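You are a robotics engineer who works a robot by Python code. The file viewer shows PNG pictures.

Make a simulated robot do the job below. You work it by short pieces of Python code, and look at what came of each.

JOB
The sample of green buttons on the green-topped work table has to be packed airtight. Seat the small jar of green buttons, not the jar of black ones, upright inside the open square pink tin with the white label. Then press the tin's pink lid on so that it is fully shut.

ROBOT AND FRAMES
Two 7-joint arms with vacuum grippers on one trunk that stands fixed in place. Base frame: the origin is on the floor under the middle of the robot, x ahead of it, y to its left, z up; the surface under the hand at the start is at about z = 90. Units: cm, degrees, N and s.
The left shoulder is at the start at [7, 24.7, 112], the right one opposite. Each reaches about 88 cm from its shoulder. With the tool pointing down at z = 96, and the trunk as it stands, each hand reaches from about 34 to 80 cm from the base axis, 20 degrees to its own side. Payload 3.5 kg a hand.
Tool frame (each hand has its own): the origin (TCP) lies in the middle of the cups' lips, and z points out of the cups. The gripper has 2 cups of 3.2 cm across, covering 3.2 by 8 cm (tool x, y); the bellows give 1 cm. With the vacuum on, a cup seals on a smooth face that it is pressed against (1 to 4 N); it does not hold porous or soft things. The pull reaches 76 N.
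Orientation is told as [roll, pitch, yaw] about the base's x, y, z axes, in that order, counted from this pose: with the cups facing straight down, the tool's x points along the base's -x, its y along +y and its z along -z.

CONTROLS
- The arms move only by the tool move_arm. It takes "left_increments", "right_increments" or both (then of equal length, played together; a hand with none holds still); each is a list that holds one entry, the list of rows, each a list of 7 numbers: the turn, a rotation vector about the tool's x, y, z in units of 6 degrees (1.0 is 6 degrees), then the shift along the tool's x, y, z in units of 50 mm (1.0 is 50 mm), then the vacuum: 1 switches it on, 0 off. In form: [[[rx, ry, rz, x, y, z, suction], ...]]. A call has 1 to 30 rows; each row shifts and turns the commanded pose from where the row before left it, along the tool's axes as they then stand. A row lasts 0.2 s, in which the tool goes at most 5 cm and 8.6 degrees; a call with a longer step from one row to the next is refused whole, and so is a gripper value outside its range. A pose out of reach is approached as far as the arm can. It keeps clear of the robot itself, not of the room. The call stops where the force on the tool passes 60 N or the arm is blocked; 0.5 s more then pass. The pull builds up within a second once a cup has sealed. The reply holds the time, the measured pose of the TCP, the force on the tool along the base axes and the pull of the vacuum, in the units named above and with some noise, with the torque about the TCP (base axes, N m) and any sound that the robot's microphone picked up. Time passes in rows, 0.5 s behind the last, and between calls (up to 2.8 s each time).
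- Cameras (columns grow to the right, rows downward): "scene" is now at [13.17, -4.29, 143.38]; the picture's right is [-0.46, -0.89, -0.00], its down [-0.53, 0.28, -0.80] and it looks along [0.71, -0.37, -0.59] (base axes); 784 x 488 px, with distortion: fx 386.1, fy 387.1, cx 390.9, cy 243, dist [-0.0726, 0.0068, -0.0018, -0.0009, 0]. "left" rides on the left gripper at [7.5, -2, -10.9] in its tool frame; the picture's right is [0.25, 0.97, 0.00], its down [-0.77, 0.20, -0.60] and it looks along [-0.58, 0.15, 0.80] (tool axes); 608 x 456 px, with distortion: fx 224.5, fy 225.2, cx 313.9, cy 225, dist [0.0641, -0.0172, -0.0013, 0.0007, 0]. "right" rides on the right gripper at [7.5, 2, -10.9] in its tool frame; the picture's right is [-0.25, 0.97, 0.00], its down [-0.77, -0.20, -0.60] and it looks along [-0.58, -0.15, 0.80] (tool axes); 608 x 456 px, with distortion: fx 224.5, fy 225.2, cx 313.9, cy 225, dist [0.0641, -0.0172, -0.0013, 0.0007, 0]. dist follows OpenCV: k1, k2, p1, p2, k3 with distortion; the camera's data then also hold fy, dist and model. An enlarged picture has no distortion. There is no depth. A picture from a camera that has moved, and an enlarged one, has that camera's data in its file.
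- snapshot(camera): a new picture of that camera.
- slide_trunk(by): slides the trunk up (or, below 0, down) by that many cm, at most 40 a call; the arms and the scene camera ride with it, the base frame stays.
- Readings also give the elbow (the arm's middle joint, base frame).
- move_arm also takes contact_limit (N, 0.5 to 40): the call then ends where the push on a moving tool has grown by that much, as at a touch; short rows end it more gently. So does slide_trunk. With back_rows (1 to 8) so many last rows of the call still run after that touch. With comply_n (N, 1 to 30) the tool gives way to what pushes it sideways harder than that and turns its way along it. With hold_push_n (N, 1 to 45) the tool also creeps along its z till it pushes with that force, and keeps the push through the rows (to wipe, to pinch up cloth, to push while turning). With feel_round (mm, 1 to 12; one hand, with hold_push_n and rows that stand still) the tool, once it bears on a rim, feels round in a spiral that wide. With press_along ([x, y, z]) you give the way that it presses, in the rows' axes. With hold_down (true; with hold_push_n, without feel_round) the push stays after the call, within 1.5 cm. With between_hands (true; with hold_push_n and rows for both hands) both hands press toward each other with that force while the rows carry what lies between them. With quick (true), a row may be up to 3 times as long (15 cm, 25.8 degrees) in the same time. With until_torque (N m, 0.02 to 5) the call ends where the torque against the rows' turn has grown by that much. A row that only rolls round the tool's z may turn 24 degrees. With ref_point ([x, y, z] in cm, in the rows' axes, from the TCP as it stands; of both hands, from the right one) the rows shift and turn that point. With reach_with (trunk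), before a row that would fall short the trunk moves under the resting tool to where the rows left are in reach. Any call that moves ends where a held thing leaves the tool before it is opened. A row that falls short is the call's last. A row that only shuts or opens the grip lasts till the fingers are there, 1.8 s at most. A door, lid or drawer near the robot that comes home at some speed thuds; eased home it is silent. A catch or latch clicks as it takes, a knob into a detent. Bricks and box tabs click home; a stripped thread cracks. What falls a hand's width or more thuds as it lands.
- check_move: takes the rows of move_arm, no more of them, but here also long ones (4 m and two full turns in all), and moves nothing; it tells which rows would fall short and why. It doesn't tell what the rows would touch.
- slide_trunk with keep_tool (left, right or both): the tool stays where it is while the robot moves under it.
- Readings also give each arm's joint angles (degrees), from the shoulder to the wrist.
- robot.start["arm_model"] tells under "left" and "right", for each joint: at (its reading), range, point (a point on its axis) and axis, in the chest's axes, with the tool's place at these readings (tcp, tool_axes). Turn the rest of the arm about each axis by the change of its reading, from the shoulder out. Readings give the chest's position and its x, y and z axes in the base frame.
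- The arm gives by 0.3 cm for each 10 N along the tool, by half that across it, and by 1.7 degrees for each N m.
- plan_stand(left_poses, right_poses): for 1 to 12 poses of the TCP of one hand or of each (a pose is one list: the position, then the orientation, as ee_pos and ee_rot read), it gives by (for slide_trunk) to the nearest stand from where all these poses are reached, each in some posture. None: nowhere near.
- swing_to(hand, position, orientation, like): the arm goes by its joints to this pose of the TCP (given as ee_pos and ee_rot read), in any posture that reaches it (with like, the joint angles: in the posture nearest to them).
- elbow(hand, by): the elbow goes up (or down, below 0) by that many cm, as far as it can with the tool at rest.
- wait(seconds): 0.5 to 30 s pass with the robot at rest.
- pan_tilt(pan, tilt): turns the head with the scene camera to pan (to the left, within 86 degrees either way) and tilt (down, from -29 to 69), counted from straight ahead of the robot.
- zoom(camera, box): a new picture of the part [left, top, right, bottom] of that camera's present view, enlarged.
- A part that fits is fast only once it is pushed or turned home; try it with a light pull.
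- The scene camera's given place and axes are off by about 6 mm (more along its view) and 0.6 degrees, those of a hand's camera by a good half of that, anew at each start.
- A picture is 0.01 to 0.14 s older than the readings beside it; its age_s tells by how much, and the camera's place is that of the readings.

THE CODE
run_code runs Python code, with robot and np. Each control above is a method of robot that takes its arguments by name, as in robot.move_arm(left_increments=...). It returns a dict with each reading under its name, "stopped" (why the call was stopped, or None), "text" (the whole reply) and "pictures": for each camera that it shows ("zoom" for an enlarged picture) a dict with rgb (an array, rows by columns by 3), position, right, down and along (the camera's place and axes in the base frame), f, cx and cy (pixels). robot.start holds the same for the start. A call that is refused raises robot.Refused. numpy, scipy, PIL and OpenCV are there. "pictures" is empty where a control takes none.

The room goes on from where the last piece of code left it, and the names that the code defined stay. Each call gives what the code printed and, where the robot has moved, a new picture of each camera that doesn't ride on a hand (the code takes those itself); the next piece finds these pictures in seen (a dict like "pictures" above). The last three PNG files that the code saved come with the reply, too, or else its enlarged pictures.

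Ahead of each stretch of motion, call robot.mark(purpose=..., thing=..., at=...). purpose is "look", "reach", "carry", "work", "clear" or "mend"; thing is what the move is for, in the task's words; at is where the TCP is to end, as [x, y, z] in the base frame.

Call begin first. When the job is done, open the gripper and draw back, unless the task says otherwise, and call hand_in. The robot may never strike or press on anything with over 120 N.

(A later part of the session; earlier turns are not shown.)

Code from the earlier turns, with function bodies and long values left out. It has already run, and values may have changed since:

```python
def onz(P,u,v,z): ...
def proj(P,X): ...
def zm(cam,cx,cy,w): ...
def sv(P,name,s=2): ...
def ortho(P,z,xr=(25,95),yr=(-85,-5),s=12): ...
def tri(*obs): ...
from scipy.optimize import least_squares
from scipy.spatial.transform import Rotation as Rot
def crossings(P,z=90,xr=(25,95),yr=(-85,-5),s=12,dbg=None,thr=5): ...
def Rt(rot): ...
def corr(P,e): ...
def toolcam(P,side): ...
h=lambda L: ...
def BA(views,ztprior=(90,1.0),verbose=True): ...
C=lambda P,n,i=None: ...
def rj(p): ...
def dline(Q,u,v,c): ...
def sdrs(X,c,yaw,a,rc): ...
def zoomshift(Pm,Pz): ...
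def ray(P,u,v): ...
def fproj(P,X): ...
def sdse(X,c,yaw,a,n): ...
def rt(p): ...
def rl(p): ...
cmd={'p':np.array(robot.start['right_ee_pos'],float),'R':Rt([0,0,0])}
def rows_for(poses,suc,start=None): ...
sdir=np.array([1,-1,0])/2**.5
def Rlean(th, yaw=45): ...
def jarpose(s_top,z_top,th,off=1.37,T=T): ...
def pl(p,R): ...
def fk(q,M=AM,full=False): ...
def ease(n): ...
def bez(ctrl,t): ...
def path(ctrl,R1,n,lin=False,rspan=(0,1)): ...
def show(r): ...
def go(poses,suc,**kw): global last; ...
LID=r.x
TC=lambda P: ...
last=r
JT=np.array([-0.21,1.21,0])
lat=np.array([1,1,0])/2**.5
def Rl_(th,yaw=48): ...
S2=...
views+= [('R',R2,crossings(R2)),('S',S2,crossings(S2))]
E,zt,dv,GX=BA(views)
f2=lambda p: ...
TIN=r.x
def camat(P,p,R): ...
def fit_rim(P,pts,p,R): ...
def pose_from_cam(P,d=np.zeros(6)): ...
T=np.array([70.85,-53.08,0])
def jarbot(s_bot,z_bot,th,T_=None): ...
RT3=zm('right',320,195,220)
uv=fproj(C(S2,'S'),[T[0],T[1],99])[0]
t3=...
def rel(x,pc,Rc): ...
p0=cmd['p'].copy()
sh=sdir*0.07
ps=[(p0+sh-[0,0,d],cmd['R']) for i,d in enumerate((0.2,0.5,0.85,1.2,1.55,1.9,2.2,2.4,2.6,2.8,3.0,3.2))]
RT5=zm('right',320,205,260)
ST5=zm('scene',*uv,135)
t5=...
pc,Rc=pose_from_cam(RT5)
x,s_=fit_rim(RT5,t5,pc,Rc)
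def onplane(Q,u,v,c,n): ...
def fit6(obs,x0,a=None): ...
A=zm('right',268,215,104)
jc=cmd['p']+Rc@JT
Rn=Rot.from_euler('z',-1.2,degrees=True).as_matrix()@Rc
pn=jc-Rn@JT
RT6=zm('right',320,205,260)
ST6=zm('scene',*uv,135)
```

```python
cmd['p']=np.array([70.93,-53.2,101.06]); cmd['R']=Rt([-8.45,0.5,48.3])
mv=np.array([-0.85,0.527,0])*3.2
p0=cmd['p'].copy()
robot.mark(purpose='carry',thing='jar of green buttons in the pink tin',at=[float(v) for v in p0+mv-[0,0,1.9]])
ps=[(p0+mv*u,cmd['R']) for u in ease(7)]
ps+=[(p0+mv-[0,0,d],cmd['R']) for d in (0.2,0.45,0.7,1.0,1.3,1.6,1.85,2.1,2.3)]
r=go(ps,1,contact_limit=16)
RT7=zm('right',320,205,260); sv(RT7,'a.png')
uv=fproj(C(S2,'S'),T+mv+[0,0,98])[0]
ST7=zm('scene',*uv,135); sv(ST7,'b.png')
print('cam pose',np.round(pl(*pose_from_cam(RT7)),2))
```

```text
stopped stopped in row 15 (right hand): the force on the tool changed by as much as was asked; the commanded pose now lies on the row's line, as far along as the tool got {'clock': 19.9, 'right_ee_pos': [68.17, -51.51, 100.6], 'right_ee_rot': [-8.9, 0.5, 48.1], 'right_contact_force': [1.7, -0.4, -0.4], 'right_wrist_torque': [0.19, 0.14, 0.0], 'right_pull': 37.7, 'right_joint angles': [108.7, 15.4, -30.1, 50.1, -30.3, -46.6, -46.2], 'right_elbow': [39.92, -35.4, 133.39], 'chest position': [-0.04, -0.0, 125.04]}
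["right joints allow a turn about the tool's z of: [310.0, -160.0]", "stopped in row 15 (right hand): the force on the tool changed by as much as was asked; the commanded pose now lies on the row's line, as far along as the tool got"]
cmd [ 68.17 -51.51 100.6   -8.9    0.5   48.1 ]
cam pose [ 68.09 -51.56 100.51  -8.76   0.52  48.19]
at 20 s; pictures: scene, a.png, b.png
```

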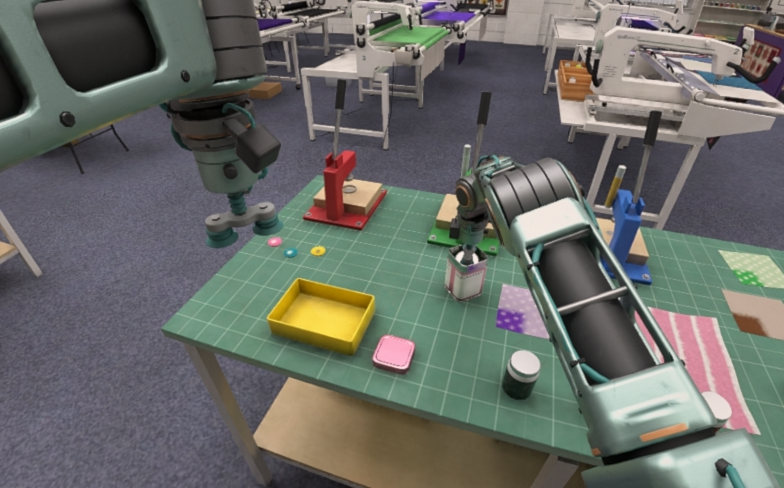

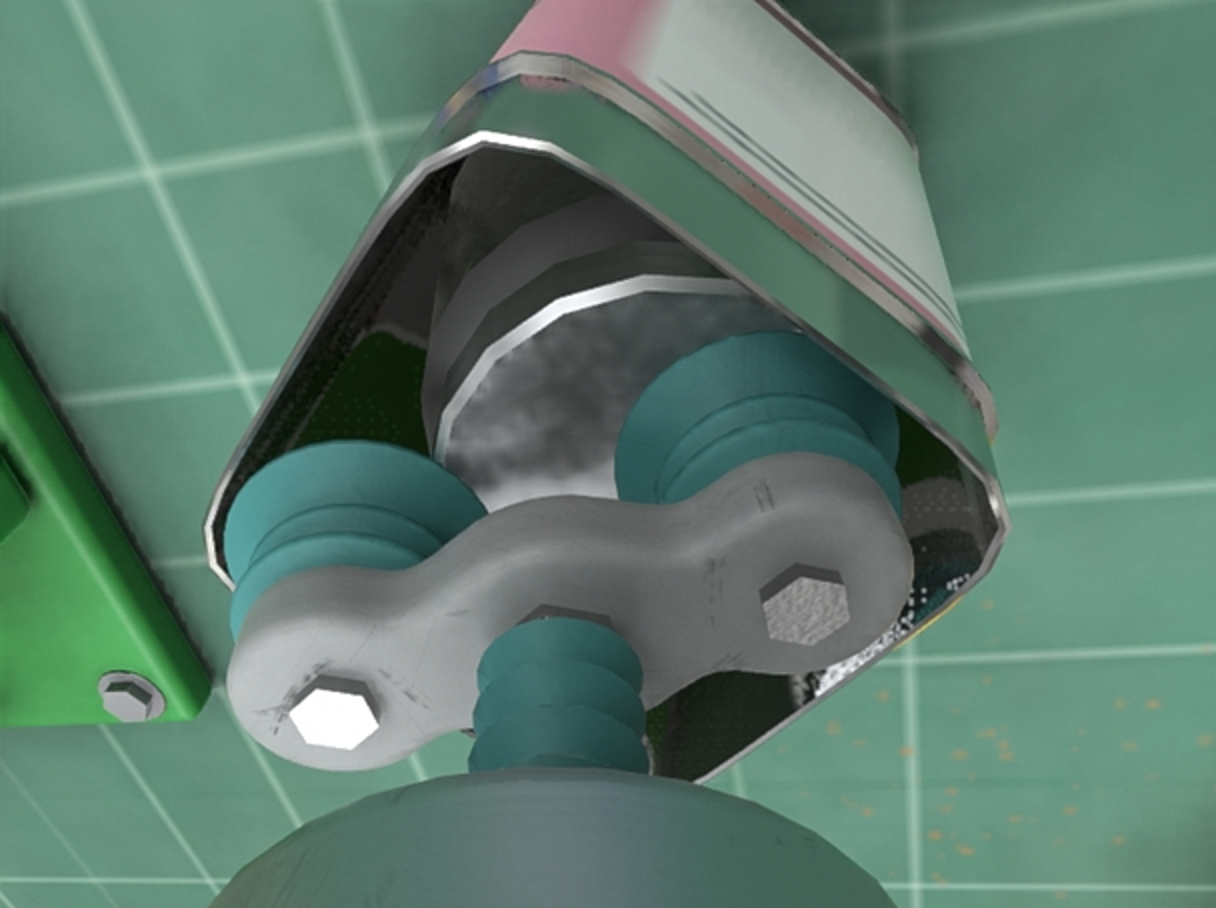

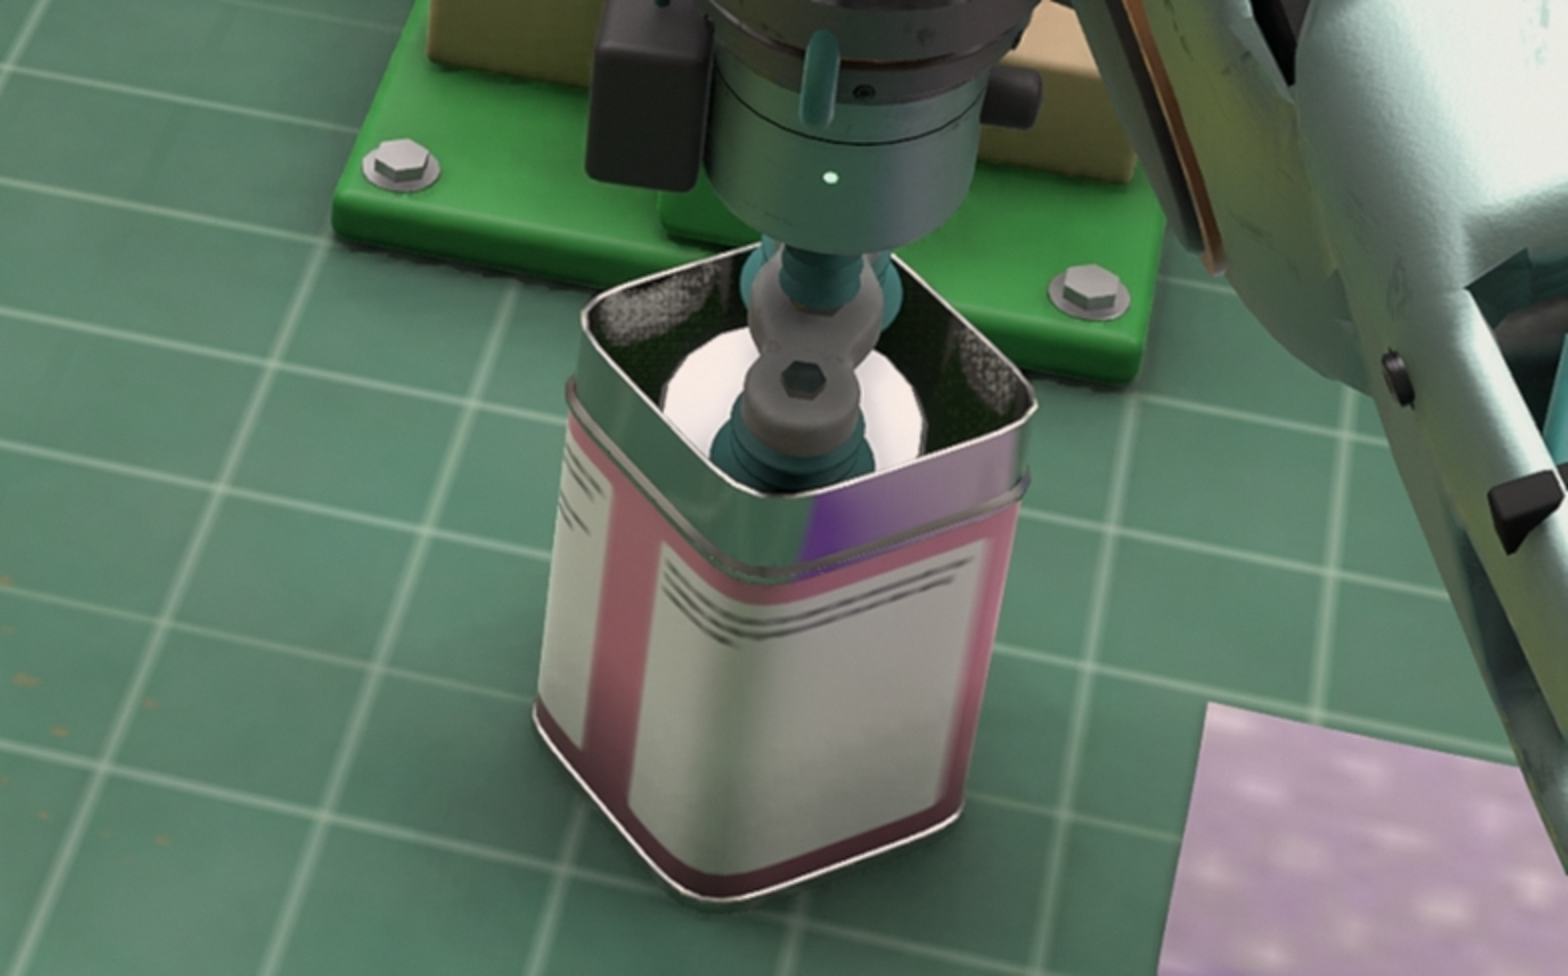

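```python
cmd['p']=np.array([68.13,-51.54,100.55]); cmd['R']=Rt([-8.8,0.5,48.15])
p0=cmd['p'].copy()
robot.mark(purpose='clear',thing='jar of green buttons',at=[float(v) for v in p0+[0,0,5]-sdir*0.4])
ps=[(p0,cmd['R'])]*3+path([p0+[0,0,2.5]-sdir*0.3,p0+[0,0,5]-sdir*0.4],Rt([-4,0,46]),5)
r=go(ps,0)
R8=robot.snapshot(camera='right')['pictures']['right']
RT8=zm('right',320,165,220); sv(RT8,'a.png')
ST8=zm('scene',*uv,135); sv(ST8,'b.png')
print('cam pose',np.round(pl(*pose_from_cam(RT8)),2))
```

```text
stopped None {'clock': 23.1, 'right_ee_pos': [67.86, -51.45, 105.42], 'right_ee_rot': [-3.8, 0.3, 46.2], 'right_contact_force': [-1.1, -0.6, 0.6], 'right_wrist_torque': [0.02, 0.0, 0.01], 'right_pull': 0.1, 'right_joint angles': [111.9, 18.9, -25.5, 44.8, -31.5, -59.2, -44.2], 'right_elbow': [39.08, -37.57, 134.91], 'chest position': [-0.0, -0.06, 125.06]}
["right joints allow a turn about the tool's z of: [300.0, -160.0]"]
cmd [ 67.85 -51.26 105.55  -4.     0.    46.  ]
cam pose [ 67.9  -51.34 105.33  -3.85   0.13  46.11]
at 23 s; pictures: scene, a.png, b.png
```

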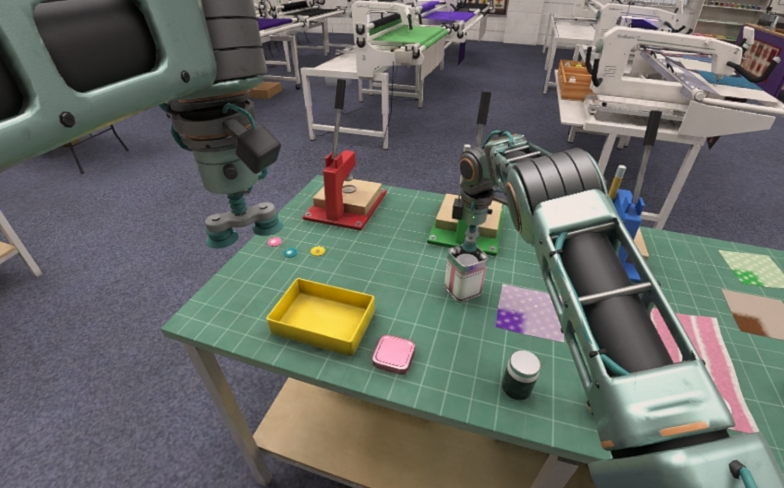

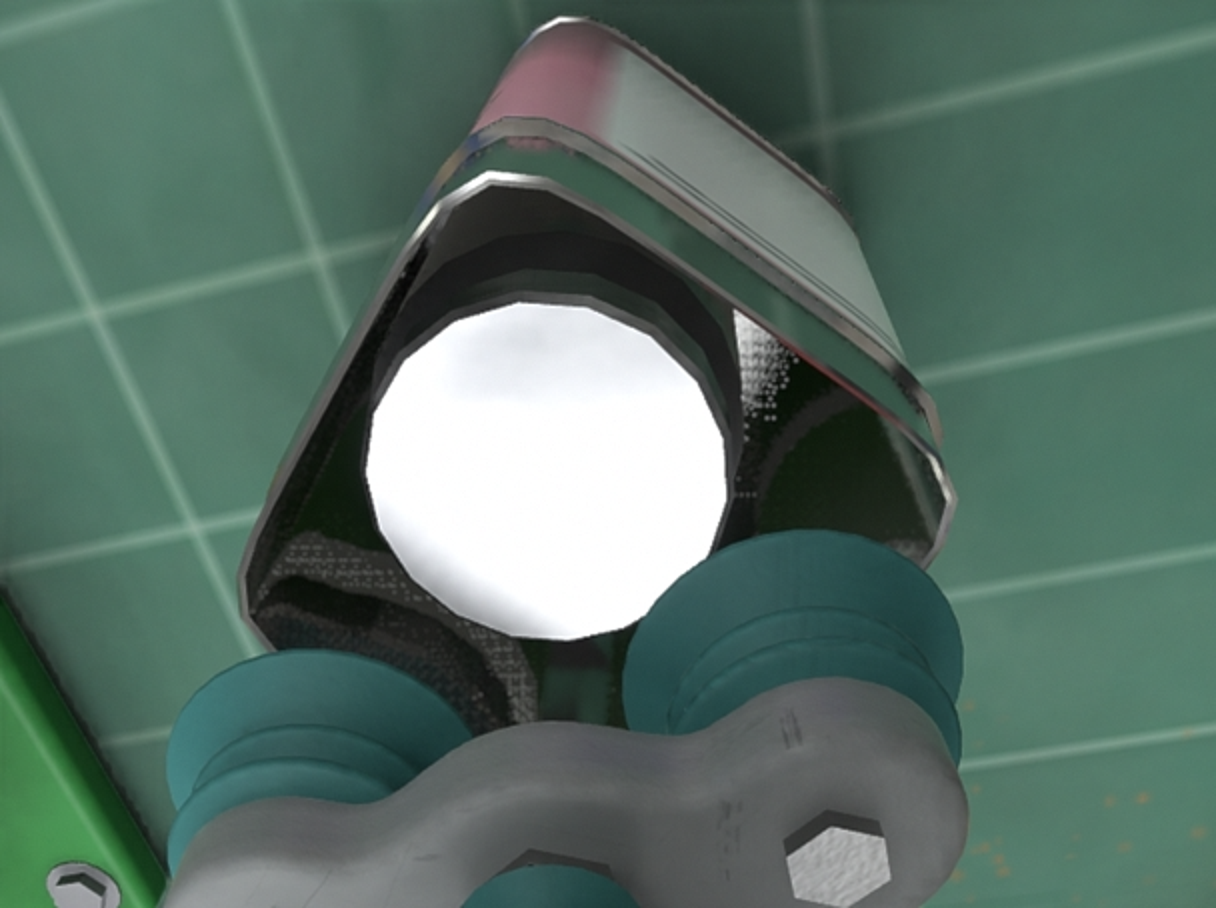

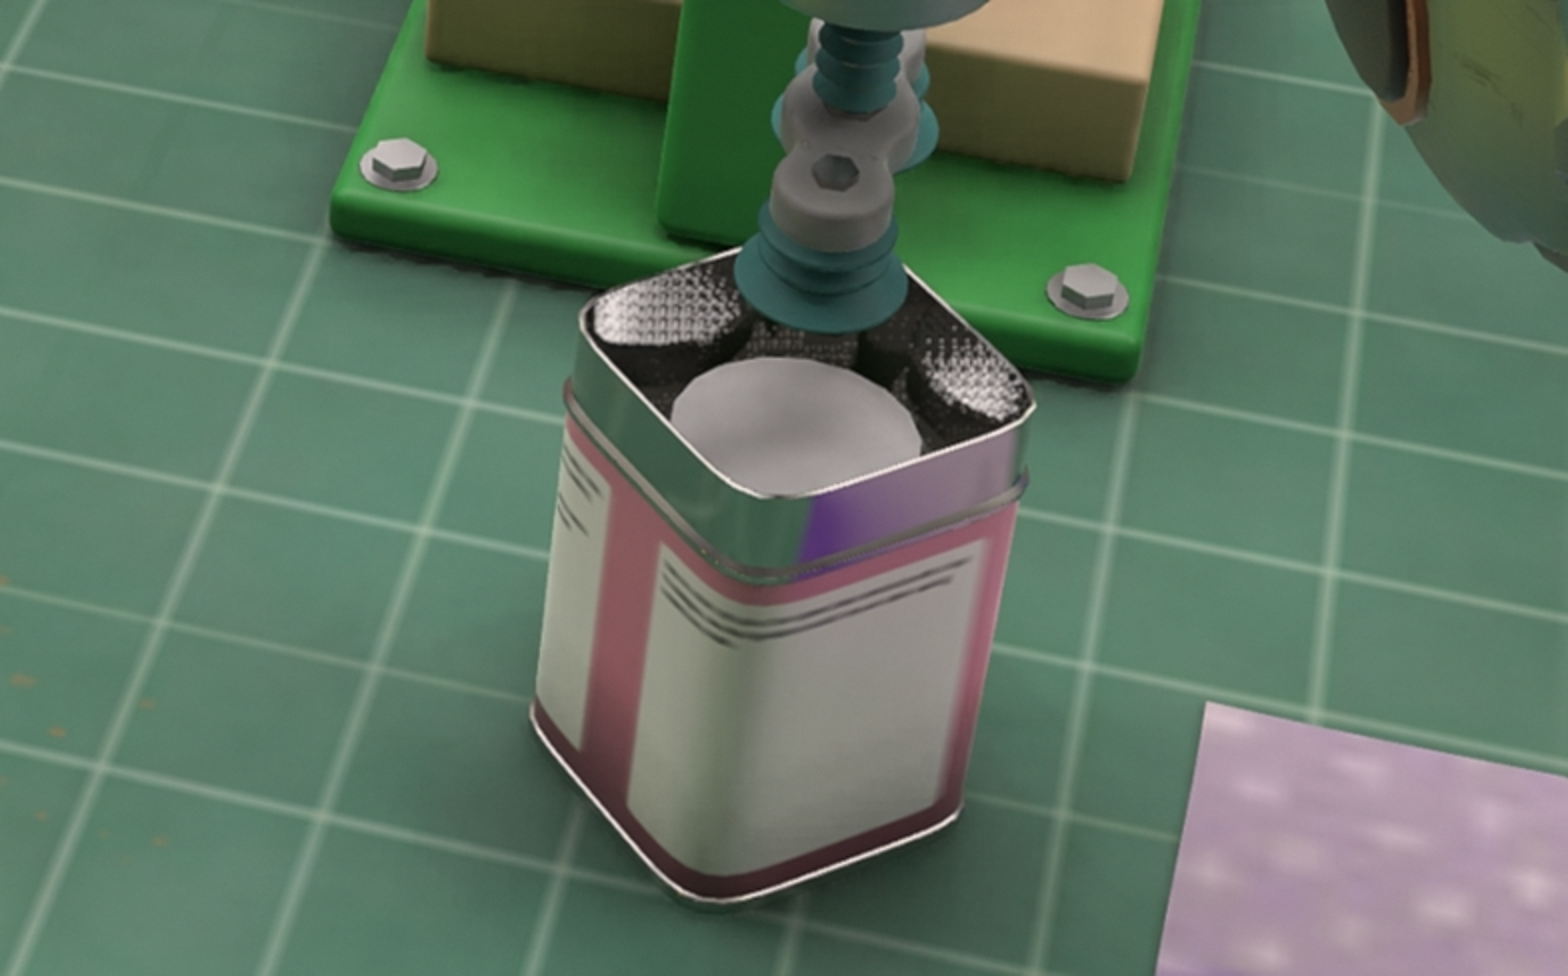

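```python
t8=h([(270,648),(247,617),(242,578),(257,533),(305,435),(362,332),(405,256),(442,207),(490,176),(545,183),(610,218),(700,280),(800,352),(880,410),(930,452),(952,497),(940,540),(926,565)])
s8=h([(583,318),(597,297),(660,272),(735,250),(908,270),(970,331),(1018,377),(1033,403),(1020,423),(920,459),(820,490),(775,497),(735,484),(665,419),(595,343)])
b8=h([(532,714),(560,760),(625,834),(675,887),(715,902),(760,893),(850,861),(930,831),(960,812)])
j8=h([(520,303),(586,308),(645,333),(693,377),(722,432),(727,492),(711,549),(621,628),(562,640),(502,633),(448,609),(404,571),(376,522),(366,467),(377,411),(407,360),(456,322)])
pc,Rc=pose_from_cam(RT8)
print(fit_rim(RT8,t8,pc,Rc))
SC=lambda P:C(dict(P,position=S2['position'],right=S2['right'],down=S2['down'],along=S2['along']),'S',5)
Q=SC(ST8)
print(least_squares(lambda p:sdse([onz(Q,u,v,zt+.25) for u,v in b8],p[:2],p[2],TIN[3]+.1,TIN[4]),[68,-51,0]).x.round(2),least_squares(lambda p:sdse([onz(Q,u,v,TIN[5]) for u,v in s8],p[:2],p[2],TIN[3],TIN[4]),[68,-51,0]).x.round(2))
Qr=camat(RT8,pc,Rc)
def fj(p):
    n=np.array([p[3],p[4],1]); return [np.linalg.norm(onplane(Qr,u,v,p[:3],n)-p[:3])-2.6 for u,v in j8]
r=least_squares(fj,[68,-51,98.7,0,0]); print('jar',r.x[:3].round(2),np.degrees(r.x[3:]).round(1),r.fun.std())
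r=least_squares(rl,LID); print('lid',r.x.round(2)); LID=r.x
cmd['p']=np.array([67.88,-51.38,105.38]); cmd['R']=Rc
Lp=np.array([LID[0],LID[1],0])
ps=path([np.array([63,-40,107]),Lp+[0,0,104],Lp+[0,0,96]],Rt([0,0,0]),12)
print(np.round([pl(*x) for x in ps],1))
print(robot.check_move(right_increments=[rows_for(ps+[(Lp+[0,0,91.5],Rt([0,0,0])),(Lp+[0,0,104],Rt([0,0,0])),(np.array([68,-51.4,105]),Rt([0,0,45])),(np.array([68,-51.4,99]),Rt([0,0,45]))],0)])['text'])
```

```text
(array([ 68.04189502, -51.18454999,  -1.47679601, 101.46021561]), np.float64(0.0209919134264778))
[ 68.2  -51.44  -1.5 ] [ 68.1  -51.34  -2.53]
jar [ 68.54 -51.63  98.89] [-0.1  0.9] 0.006263830878581212
lid [ 57.99 -26.84  44.88   3.06   6.06  91.77]
[[ 67.6 -50.8 105.5  -3.8   0.1  45.2]
 [ 67.  -49.3 105.6  -3.6   0.   42.7]
 [ 66.  -47.  105.8  -3.3  -0.1  38.9]
 [ 64.8 -44.  105.8  -2.9  -0.2  34.2]
 [ 63.4 -40.7 105.5  -2.4  -0.3  28.8]
 [ 62.  -37.2 104.9  -1.9  -0.3  23.1]
 [ 60.7 -33.8 103.9  -1.4  -0.3  17.3]
 [ 59.5 -30.7 102.4  -1.   -0.3  12. ]
 [ 58.6 -28.4 100.4  -0.6  -0.2   7.2]
 [ 58.1 -27.2  98.2  -0.3  -0.1   3.4]
 [ 58.  -26.9  96.6  -0.1  -0.    0.9]
 [ 58.  -26.8  96.   -0.    0.    0. ]]
every row is in reach
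at 23 s; pictures: scene
```

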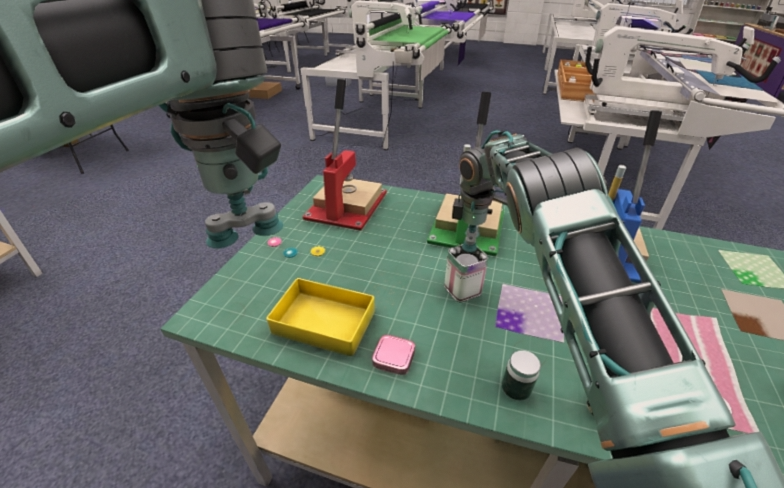

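```python
robot.mark(purpose='reach',thing='pink lid',at=[float(Lp[0]),float(Lp[1]),91.8])
r=go(ps,0)
R9=robot.snapshot(camera='right')['pictures']['right']
RL9=zm('right',*fproj(C(R9,'R'),[Lp[0],Lp[1],91.8])[0],190); sv(RL9,'a.png')
ST9=zm('scene',*uv,135); sv(ST9,'b.png')
print('cam pose',np.round(pl(*pose_from_cam(RL9)),2))
```

```text
stopped None {'clock': 25.8, 'right_ee_pos': [57.89, -26.66, 96.04], 'right_ee_rot': [-0.1, 0.2, -0.1], 'right_contact_force': [-0.5, 0.7, 0.1], 'right_wrist_torque': [-0.01, 0.03, -0.03], 'right_pull': 0.1, 'right_joint angles': [123.0, -4.6, -10.5, 93.1, -12.9, -30.0, 4.6], 'right_elbow': [38.61, -22.42, 142.18], 'chest position': [-0.0, -0.05, 125.06]}
["right joints allow a turn about the tool's z of: [200.0, -180.0]"]
cmd [ 57.99 -26.84  96.    -0.     0.     0.  ]
cam pose [ 57.88 -26.7   96.08  -0.09   0.09  -0.05]
at 26 s; pictures: scene, a.png, b.png
```

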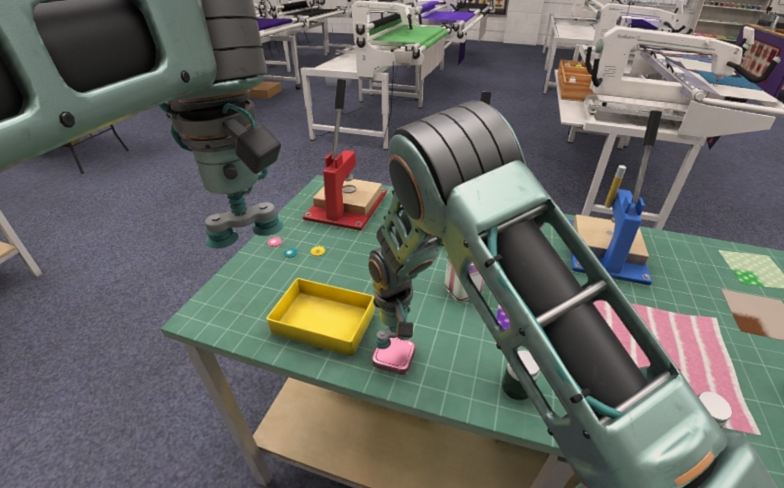

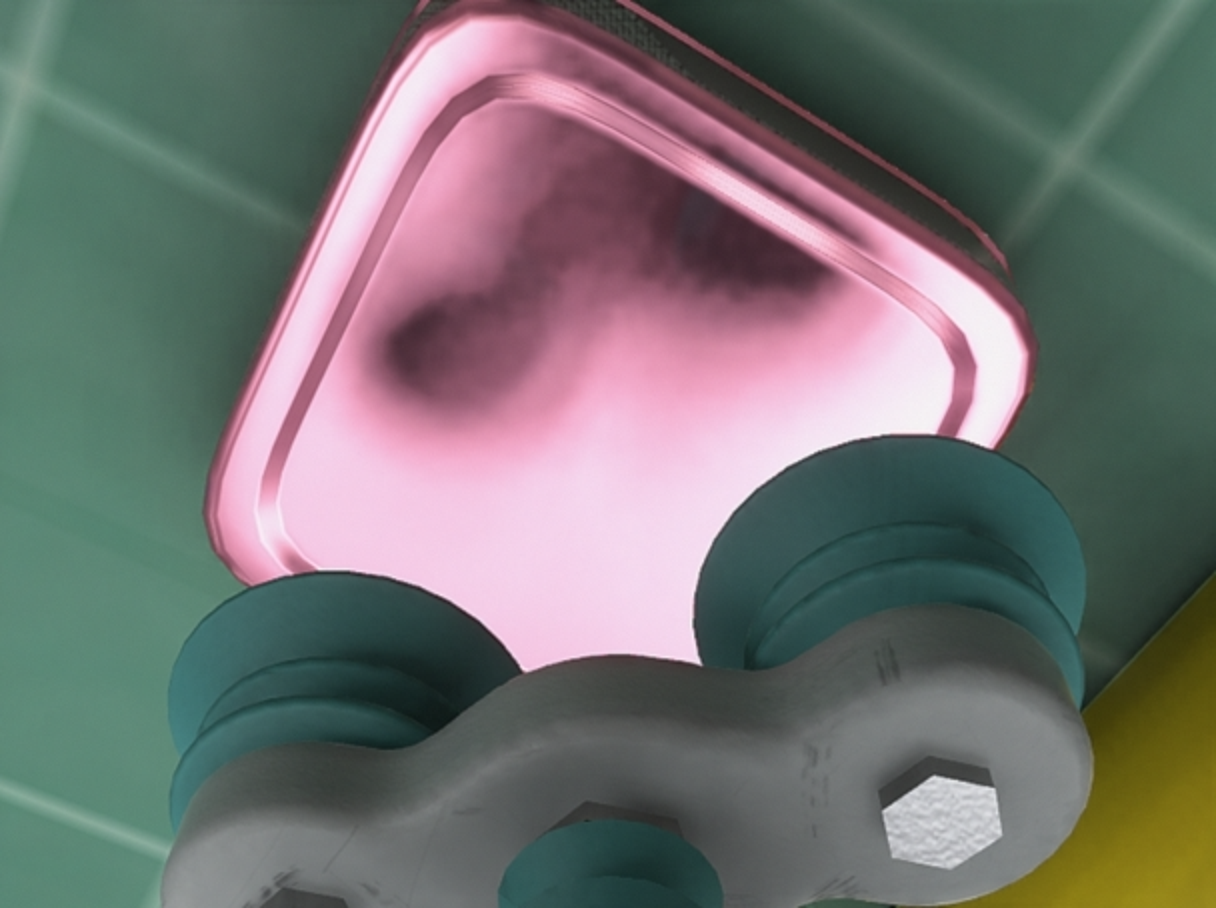

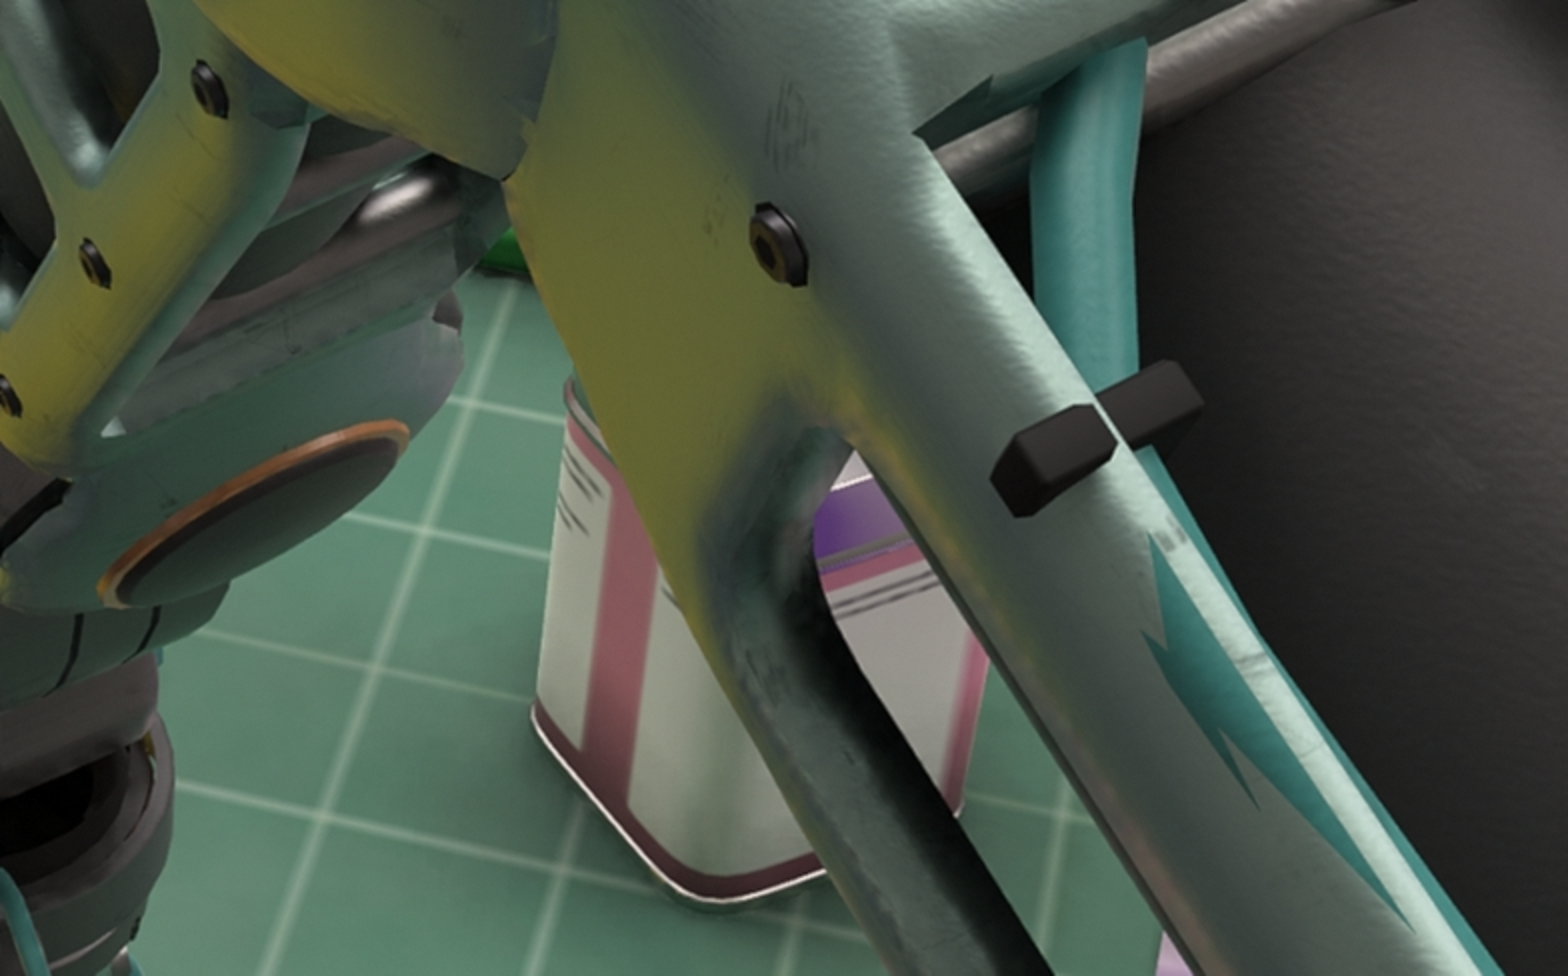

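```python
l9=h([(314,568),(286,535),(277,497),(287,460),(312,400),(350,315),(400,213),(435,153),(463,116),(498,98),(540,104),(600,132),(700,190),(800,250),(880,293),(930,330),(953,366),(951,402),(938,432)])
def fit_lid(P,pts,z0):
    r=least_squares(lambda x:sdse([onz(TC(P),u,v,x[3]) for u,v in pts],x[:2],x[2],LID[3],LID[4]),[0,0,45,z0]); return r.x,r.fun.std()
x,s_=fit_lid(RL9,l9,4.3); print(x,s_)
pc,Rc=pose_from_cam(RL9); c=pc+Rc@[x[0],x[1],x[3]]; print(c)
cmd['p']=pc; cmd['R']=Rc
if np.linalg.norm(c[:2]-Lp[:2])<0.3:
    ps=[(np.r_[c[:2],z],Rt([0,0,0])) for z in (95,93.8,92.8,92.35,92.05,91.8,91.55,91.3,91.1,91.1,91.1)]
    r=go(ps,[0,0,0,1,1,1,1,1,1,1,1],contact_limit=7)
    RL10=zm('right',315,200,240); sv(RL10,'a.png')
    print('cam pose',np.round(pl(*pose_from_cam(RL10)),2))
```

```text
[-0.05842156 -0.15971022 44.72906338  4.08457342] 0.029641456553637063
[ 57.93196933 -26.86873228  91.99629039]
stopped stopped in row 9 (right hand): the force on the tool changed by as much as was asked; the commanded pose now lies on the row's line, as far along as the tool got {'clock': 28.9, 'right_ee_pos': [57.98, -26.85, 91.74], 'right_ee_rot': [-0.2, -0.1, 0.1], 'right_contact_force': [0.5, -0.1, 0.5], 'right_wrist_torque': [-0.11, 0.02, 0.04], 'right_pull': 76.0, 'right_joint angles': [117.2, -4.0, -10.3, 90.5, -12.1, -26.7, 4.3], 'right_elbow': [40.13, -22.73, 138.87], 'chest position': [-0.03, -0.02, 125.05]}
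["right joints allow a turn about the tool's z of: [210.0, -200.0]", "stopped in row 9 (right hand): the force on the tool changed by as much as was asked; the commanded pose now lies on the row's line, as far along as the tool got"]
cmd [ 57.98 -26.85  91.74  -0.2   -0.1    0.1 ]
cam pose [ 58.06 -26.87  91.69  -0.12  -0.07   0.03]
at 29 s; pictures: scene, a.png
```

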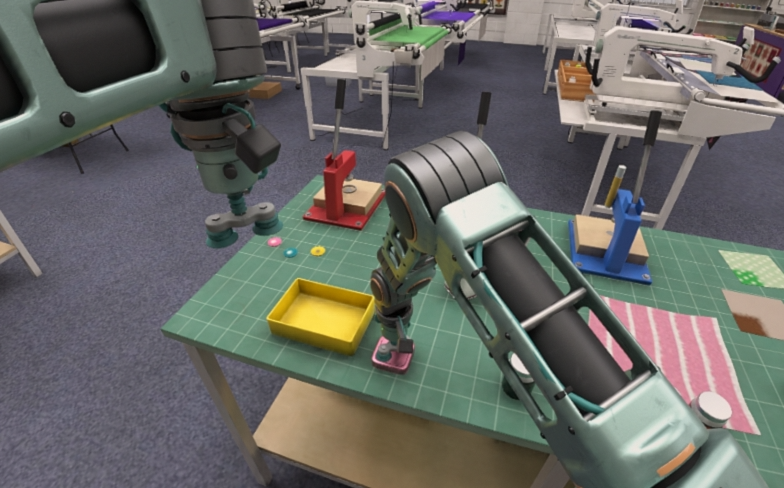

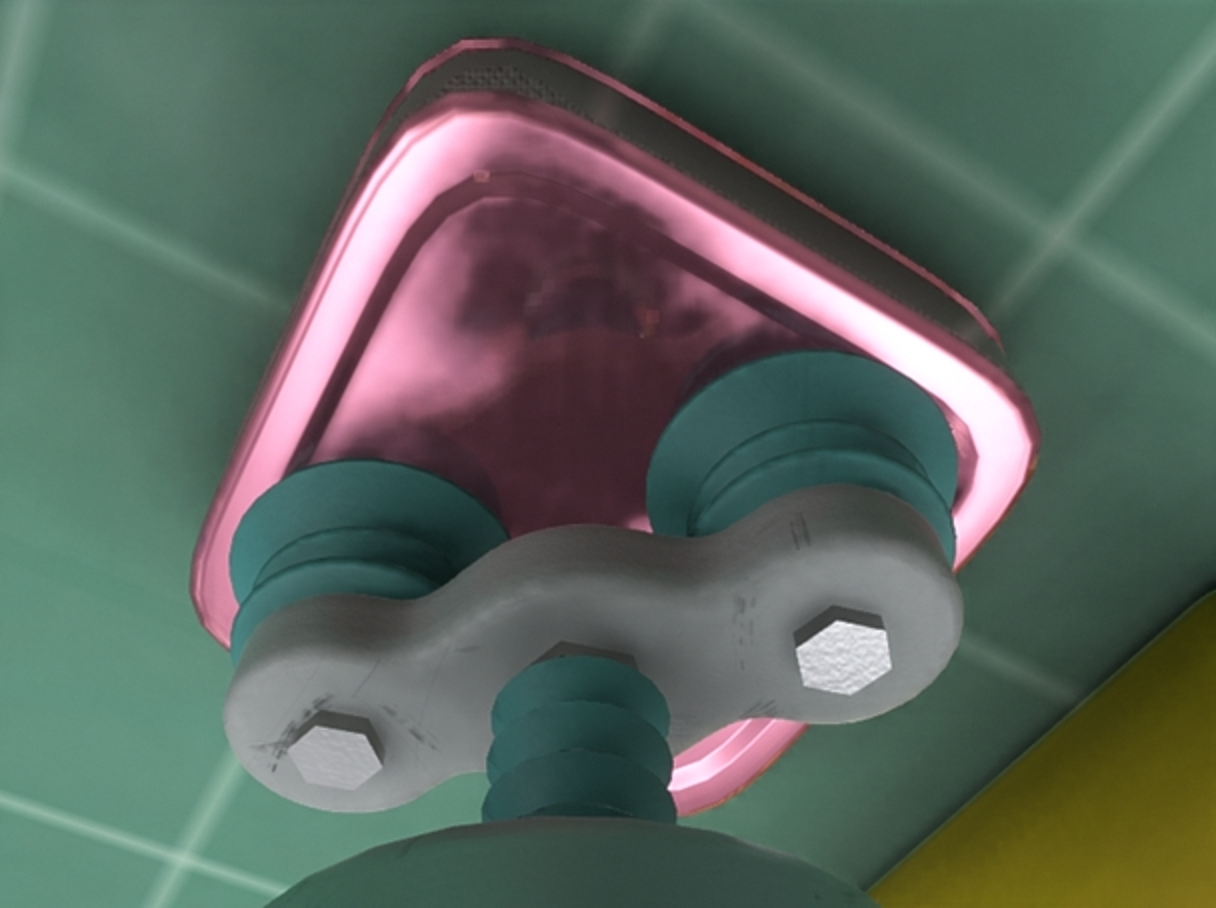

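```python
l10=h([(312,455),(345,385),(385,305),(415,255),(445,218),(484,197),(530,200),(590,228),(680,282),(770,336),(672,770),(705,755),(735,730)])
x,s_=fit_lid(RL10,l10,0); print(x,s_); LT_=x
sk=h([(385,115),(415,72),(462,42),(515,42),(570,62),(650,105),(750,165),(850,225),(930,275),(975,310),(999,345)])
r_=least_squares(lambda p:sdse([onz(TC(RL10),u,v,1.55) for u,v in sk],x[:2],x[2],p[0],p[1]),[3.8,6]);print(r_.x,r_.fun.std())
T=np.array([68.07,-51.26,0]); TY=-1.8
cmd['p']=np.array([58.02,-26.86,91.72]); cmd['R']=Rt([-0.1,-0.05,0.05])
Ry=Rt([0,0,TY+x[2]])
p1=T+[0,0,104.2]-Ry@[x[0],x[1],0]
ps=path([cmd['p']+[0,0,14],np.array([62,-37,108.5]),np.array([67,-48.5,107.5]),p1],Ry,15,rspan=(0.08,0.95))
print(np.round([pl(*q) for q in ps],1))
t_=robot.check_move(right_increments=[rows_for(ps,1)])['text']; print(t_)
if 'every row' in t_:
    robot.mark(purpose='carry',thing='pink lid',at=[float(p1[0]),float(p1[1]),102.5])
    r=go(ps,1)
    R11=robot.snapshot(camera='right')['pictures']['right']
    RL11=zm('right',315,185,260); sv(RL11,'a.png')
    uv=fproj(C(S2,'S'),T+[0,0,99])[0]
    ST11=zm('scene',*uv,135); sv(ST11,'b.png')
    print('cam pose',np.round(pl(*pose_from_cam(RL11)),2))
```

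```text
[-0.0542392   0.0430289  45.23066662 -0.14224828] 0.029013483903980983
[3.90539393 5.73027744] 0.040193670015706985
[[ 58.  -26.9  92.2  -0.1  -0.1   0. ]
 [ 58.  -26.9  93.5  -0.1  -0.1   0. ]
 [ 58.1 -27.2  95.4  -0.1  -0.    1.2]
 [ 58.4 -27.8  97.9  -0.1  -0.    4.8]
 [ 58.9 -29.1 100.6  -0.1  -0.    9. ]
 [ 59.7 -31.1 103.   -0.1  -0.   13.6]
 [ 60.9 -33.9 104.9  -0.1  -0.   18.5]
 [ 62.1 -37.  106.1  -0.1  -0.   23.5]
 [ 63.5 -40.2 106.7  -0.   -0.   28.4]
 [ 64.7 -43.3 106.8  -0.   -0.   33. ]
 [ 65.9 -46.  106.5  -0.   -0.   37.2]
 [ 66.8 -48.3 105.9  -0.   -0.   40.7]
 [ 67.5 -50.  105.2   0.    0.   43.4]
 [ 67.9 -51.  104.5   0.    0.   43.4]
 [ 68.1 -51.3 104.2   0.    0.   43.4]]
every row is in reach
stopped None {'clock': 32.1, 'right_ee_pos': [68.07, -51.56, 104.18], 'right_ee_rot': [0.1, -0.3, 43.3], 'right_contact_force': [0.2, 0.7, -0.6], 'right_wrist_torque': [-0.12, -0.04, 0.03], 'right_pull': 75.5, 'right_joint angles': [107.2, 22.8, -17.9, 36.1, -29.3, -67.4, -42.7], 'right_elbow': [38.82, -39.44, 131.91], 'chest position': [-0.01, -0.01, 125.06]}
["right joints allow a turn about the tool's z of: [280.0, -150.0]"]
cmd [ 68.06 -51.33 104.2    0.     0.    43.43]
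cam pose [ 68.09 -51.5  104.15   0.16  -0.3   43.27]
at 32 s; pictures: scene, a.png, b.png
```

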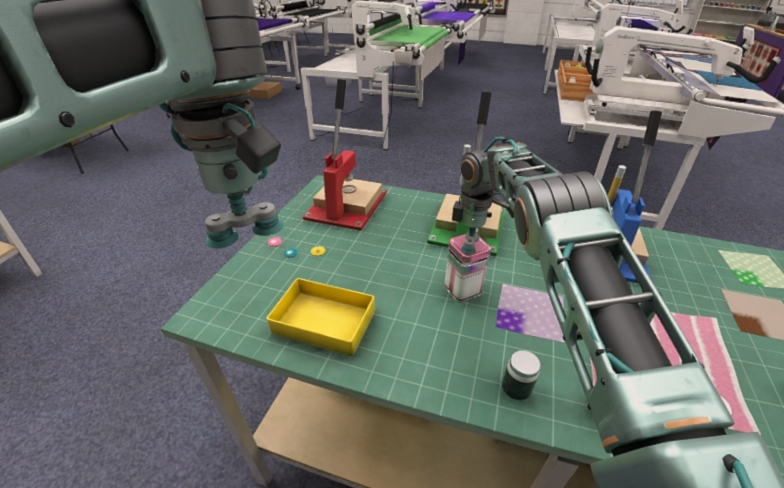

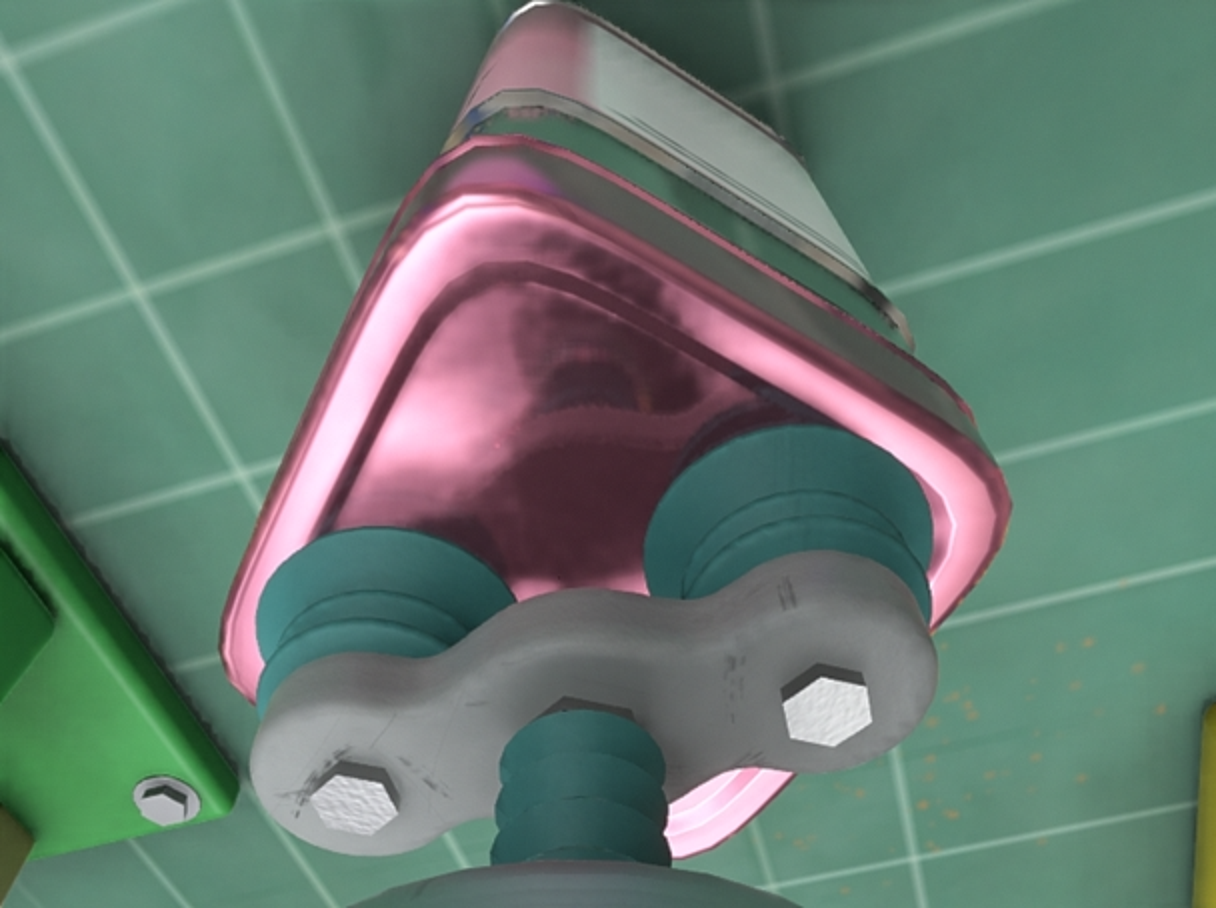

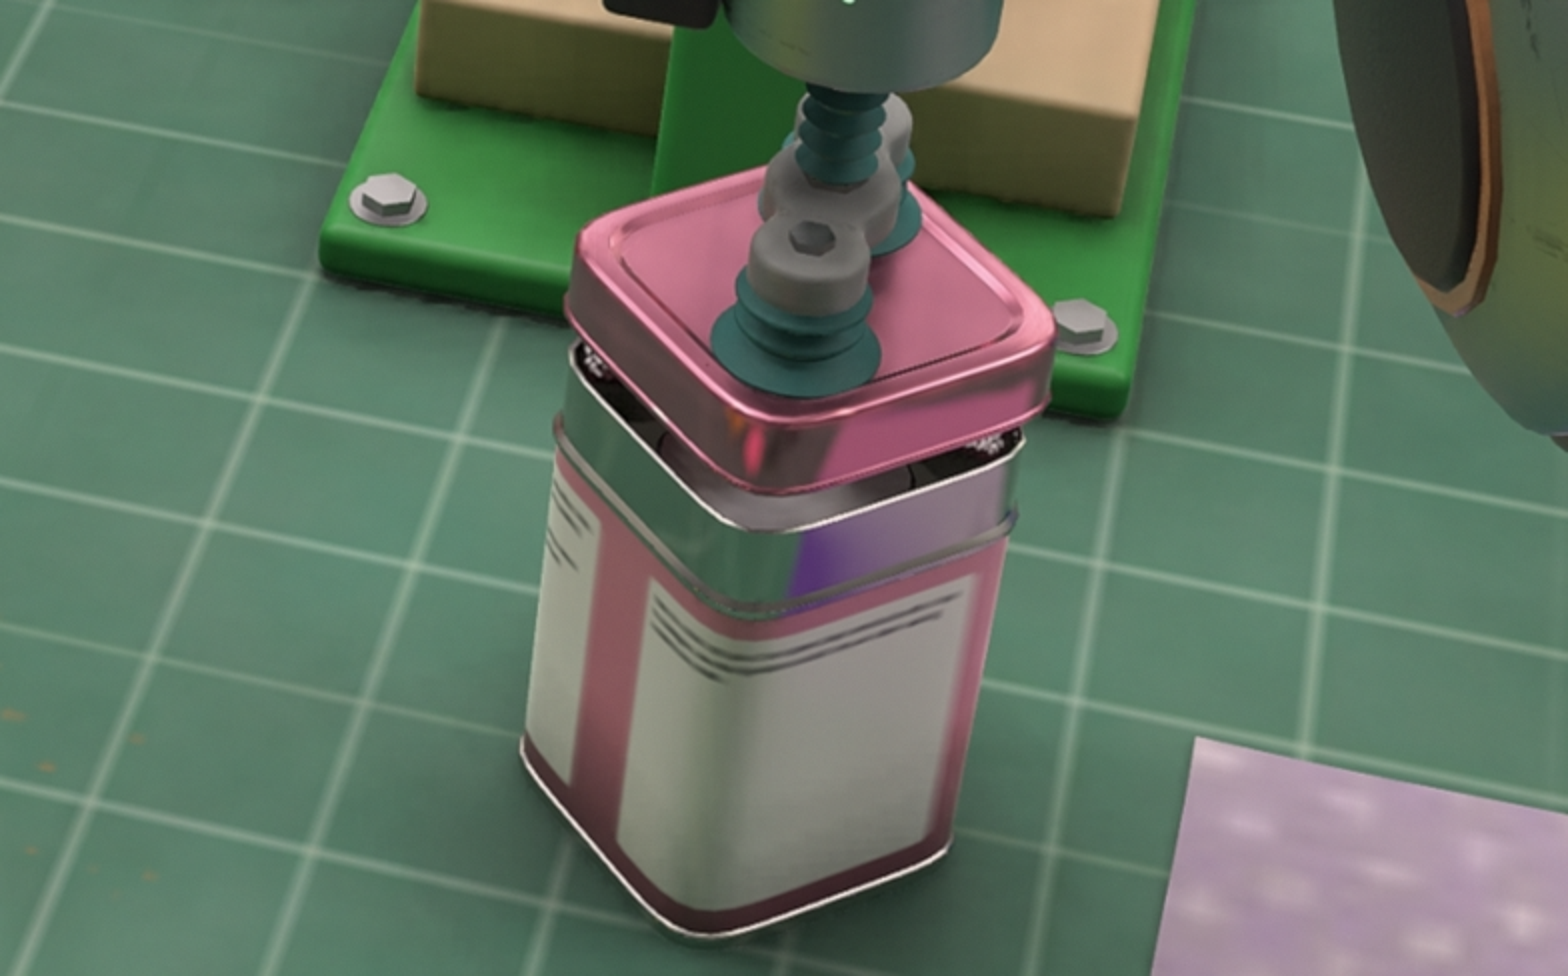

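```python
v2=views+[('R',R8,crossings(R8,xr=(35,100),yr=(-90,-10))),('R',R9,crossings(R9)),('R',R11,crossings(R11,xr=(35,100),yr=(-90,-10)))]
print([len(v[2][0]) for v in v2])
E2,zt2,dv2,GX2=BA(v2)
p8,R8_=pose_from_cam(RT8,dv2[6]); p11,R11_=pose_from_cam(RL11,dv2[8])
print('rim from R8',fit_rim(RT8,t8,p8,R8_)); print('now',np.round(pl(p11,R11_),2))
x8=fit_rim(RT8,t8,p8,R8_)[0]
# bead outline: calibrate on RT8, apply on RL11
bd8=h([(432,180),(470,134),(505,117),(548,120),(590,136),(660,178),(740,237),(820,300),(890,355),(925,392),(942,435)])
bd11=h([(445,147),(470,111),(504,90),(548,91),(590,106),(650,139),(720,182),(800,236),(868,284),(900,313),(914,345)])
Q8=camat(RT8,p8,R8_);Q11=camat(RL11,p11,R11_)
rb=least_squares(lambda p:sdse([onz(Q8,u,v,p[0]) for u,v in bd8],x8[:2],x8[2],p[1],TIN[4]),[99.8,3.8]);print('bead',rb.x,rb.fun.std())
r_=least_squares(lambda p:sdse([onz(Q11,u,v,rb.x[0]) for u,v in bd11],p[:2],p[2],rb.x[1],TIN[4]),x8[:3]);print('tin from bead',r_.x,r_.fun.std())
sk11=h([(405,203),(437,161),(478,137),(527,137),(580,157),(650,194),(740,248),(830,302),(905,350),(950,385),(974,420)])
r_=least_squares(lambda p:sdse([onz(TC(RL11),u,v,1.55) for u,v in sk11],p[:2],p[2],3.905,5.73),LT_[:3]);print('lid in tool',r_.x,r_.fun.std(), 'base',p11+R11_@[r_.x[0],r_.x[1],1.6])
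Q=SC(ST11)
s11=h([(572,352),(584,378),(650,448),(705,505),(735,524),(765,532),(810,525),(910,493),(985,467),(1012,455),(1022,438)])
k11=h([(567,305),(580,331),(650,406),(710,464),(742,486),(776,494),(820,487),(920,457),(1000,430),(1038,413),(1050,395)])
print(least_squares(lambda p:sdse([onz(Q,u,v,TIN[5]) for u,v in s11],p[:2],p[2],p[3],TIN[4]),[68,-51,0,3.6]).x.round(2))
for z in (102.4,102.55,102.7): print(z,least_squares(lambda p:sdse([onz(Q,u,v,z) for u,v in k11],p[:2],p[2],p[3],TIN[4]),[68,-51,0,3.8]).x.round(2))
```

```text
[42, 27, 31, 22, 20, 46, 18, 17, 20]
57 pts rms 2.89 {'S': array([-0.28, -0.71, -0.37, -0.6 , -0.58, -0.08]), 'R': array([-0.15,  0.22,  0.29,  0.13,  0.16,  0.53]), 'L': array([-0.48,  0.47,  0.02, -0.02,  0.14,  0.25])} zt 90.21 0.18 cup [-0.22  1.65 -2.89] [[-0.   -0.01 -0.01  0.   -0.01 -0.  ]
 [-0.02  0.01 -0.    0.04  0.04 -0.02]
 [-0.02  0.01  0.   -0.03  0.    0.03]
 [ 0.02  0.02  0.01  0.05 -0.04 -0.04]
 [-0.02  0.01  0.02  0.04  0.03 -0.01]
 [-0.    0.    0.   -0.01 -0.   -0.  ]
 [ 0.02 -0.   -0.05 -0.08 -0.05  0.01]
 [-0.   -0.    0.01  0.02  0.01 -0.01]
 [ 0.02 -0.02 -0.   -0.01 -0.03  0.03]]
rim from R8 (array([ 68.05651252, -51.27994579,  -1.43362785, 101.42875547]), np.float64(0.020880983289988855))
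now [ 68.09 -51.52 104.11   0.15  -0.29  43.26]
bead [99.43010937  3.83704066] 0.021250623208863326
tin from bead [ 68.0605306  -51.28735301  -2.11349063] 0.01583041370067956
lid in tool [-0.08510832  0.14932484 44.758737  ] 0.0075487122771427054 base [ 68.05548334 -51.34088719 102.51107422]
[ 68.1  -51.41  -1.75   3.65]
102.4 [ 68.26 -51.66  -1.76   3.9 ]
102.55 [ 68.11 -51.52  -1.76   3.89]
102.7 [ 67.96 -51.39  -1.76   3.88]
at 32 s; pictures: none, as the robot has not moved
```

```python
cmd['p']=p11.copy(); cmd['R']=R11_
Rf=Rt([0,0,43.3]); xy=p11[:2]+[-0.015,0.11]
ps=[(np.r_[xy,z],Rf) for z in (103.7,103.35,103.05,102.75,102.4,102.05,101.7,101.4)]
r=go(ps,1,contact_limit=8)
RL12=zm('right',315,185,260); sv(RL12,'a.png')
ST12=zm('scene',*uv,135); sv(ST12,'b.png')
print('cam pose',np.round(pl(*pose_from_cam(RL12)),2))
```

```text
stopped stopped in row 6 (right hand): the force on the tool changed by as much as was asked; the commanded pose now lies on the row's line, as far along as the tool got {'clock': 33.9, 'right_ee_pos': [68.1, -51.17, 103.02], 'right_ee_rot': [0.2, 0.1, 43.2], 'right_contact_force': [0.8, -1.0, 1.6], 'right_wrist_torque': [-0.17, -0.11, 0.04], 'right_pull': 75.3, 'right_joint angles': [105.8, 22.7, -17.5, 35.6, -28.8, -66.9, -42.8], 'right_elbow': [39.03, -39.31, 131.11], 'chest position': [-0.13, 0.11, 125.02]}
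["right joints allow a turn about the tool's z of: [280.0, -150.0]", "stopped in row 6 (right hand): the force on the tool changed by as much as was asked; the commanded pose now lies on the row's line, as far along as the tool got"]
cmd [ 68.1  -51.17 103.02   0.2    0.1   43.2 ]
cam pose [ 68.2  -51.25 102.91   0.22   0.    43.45]
at 34 s; pictures: scene, a.png, b.png
```

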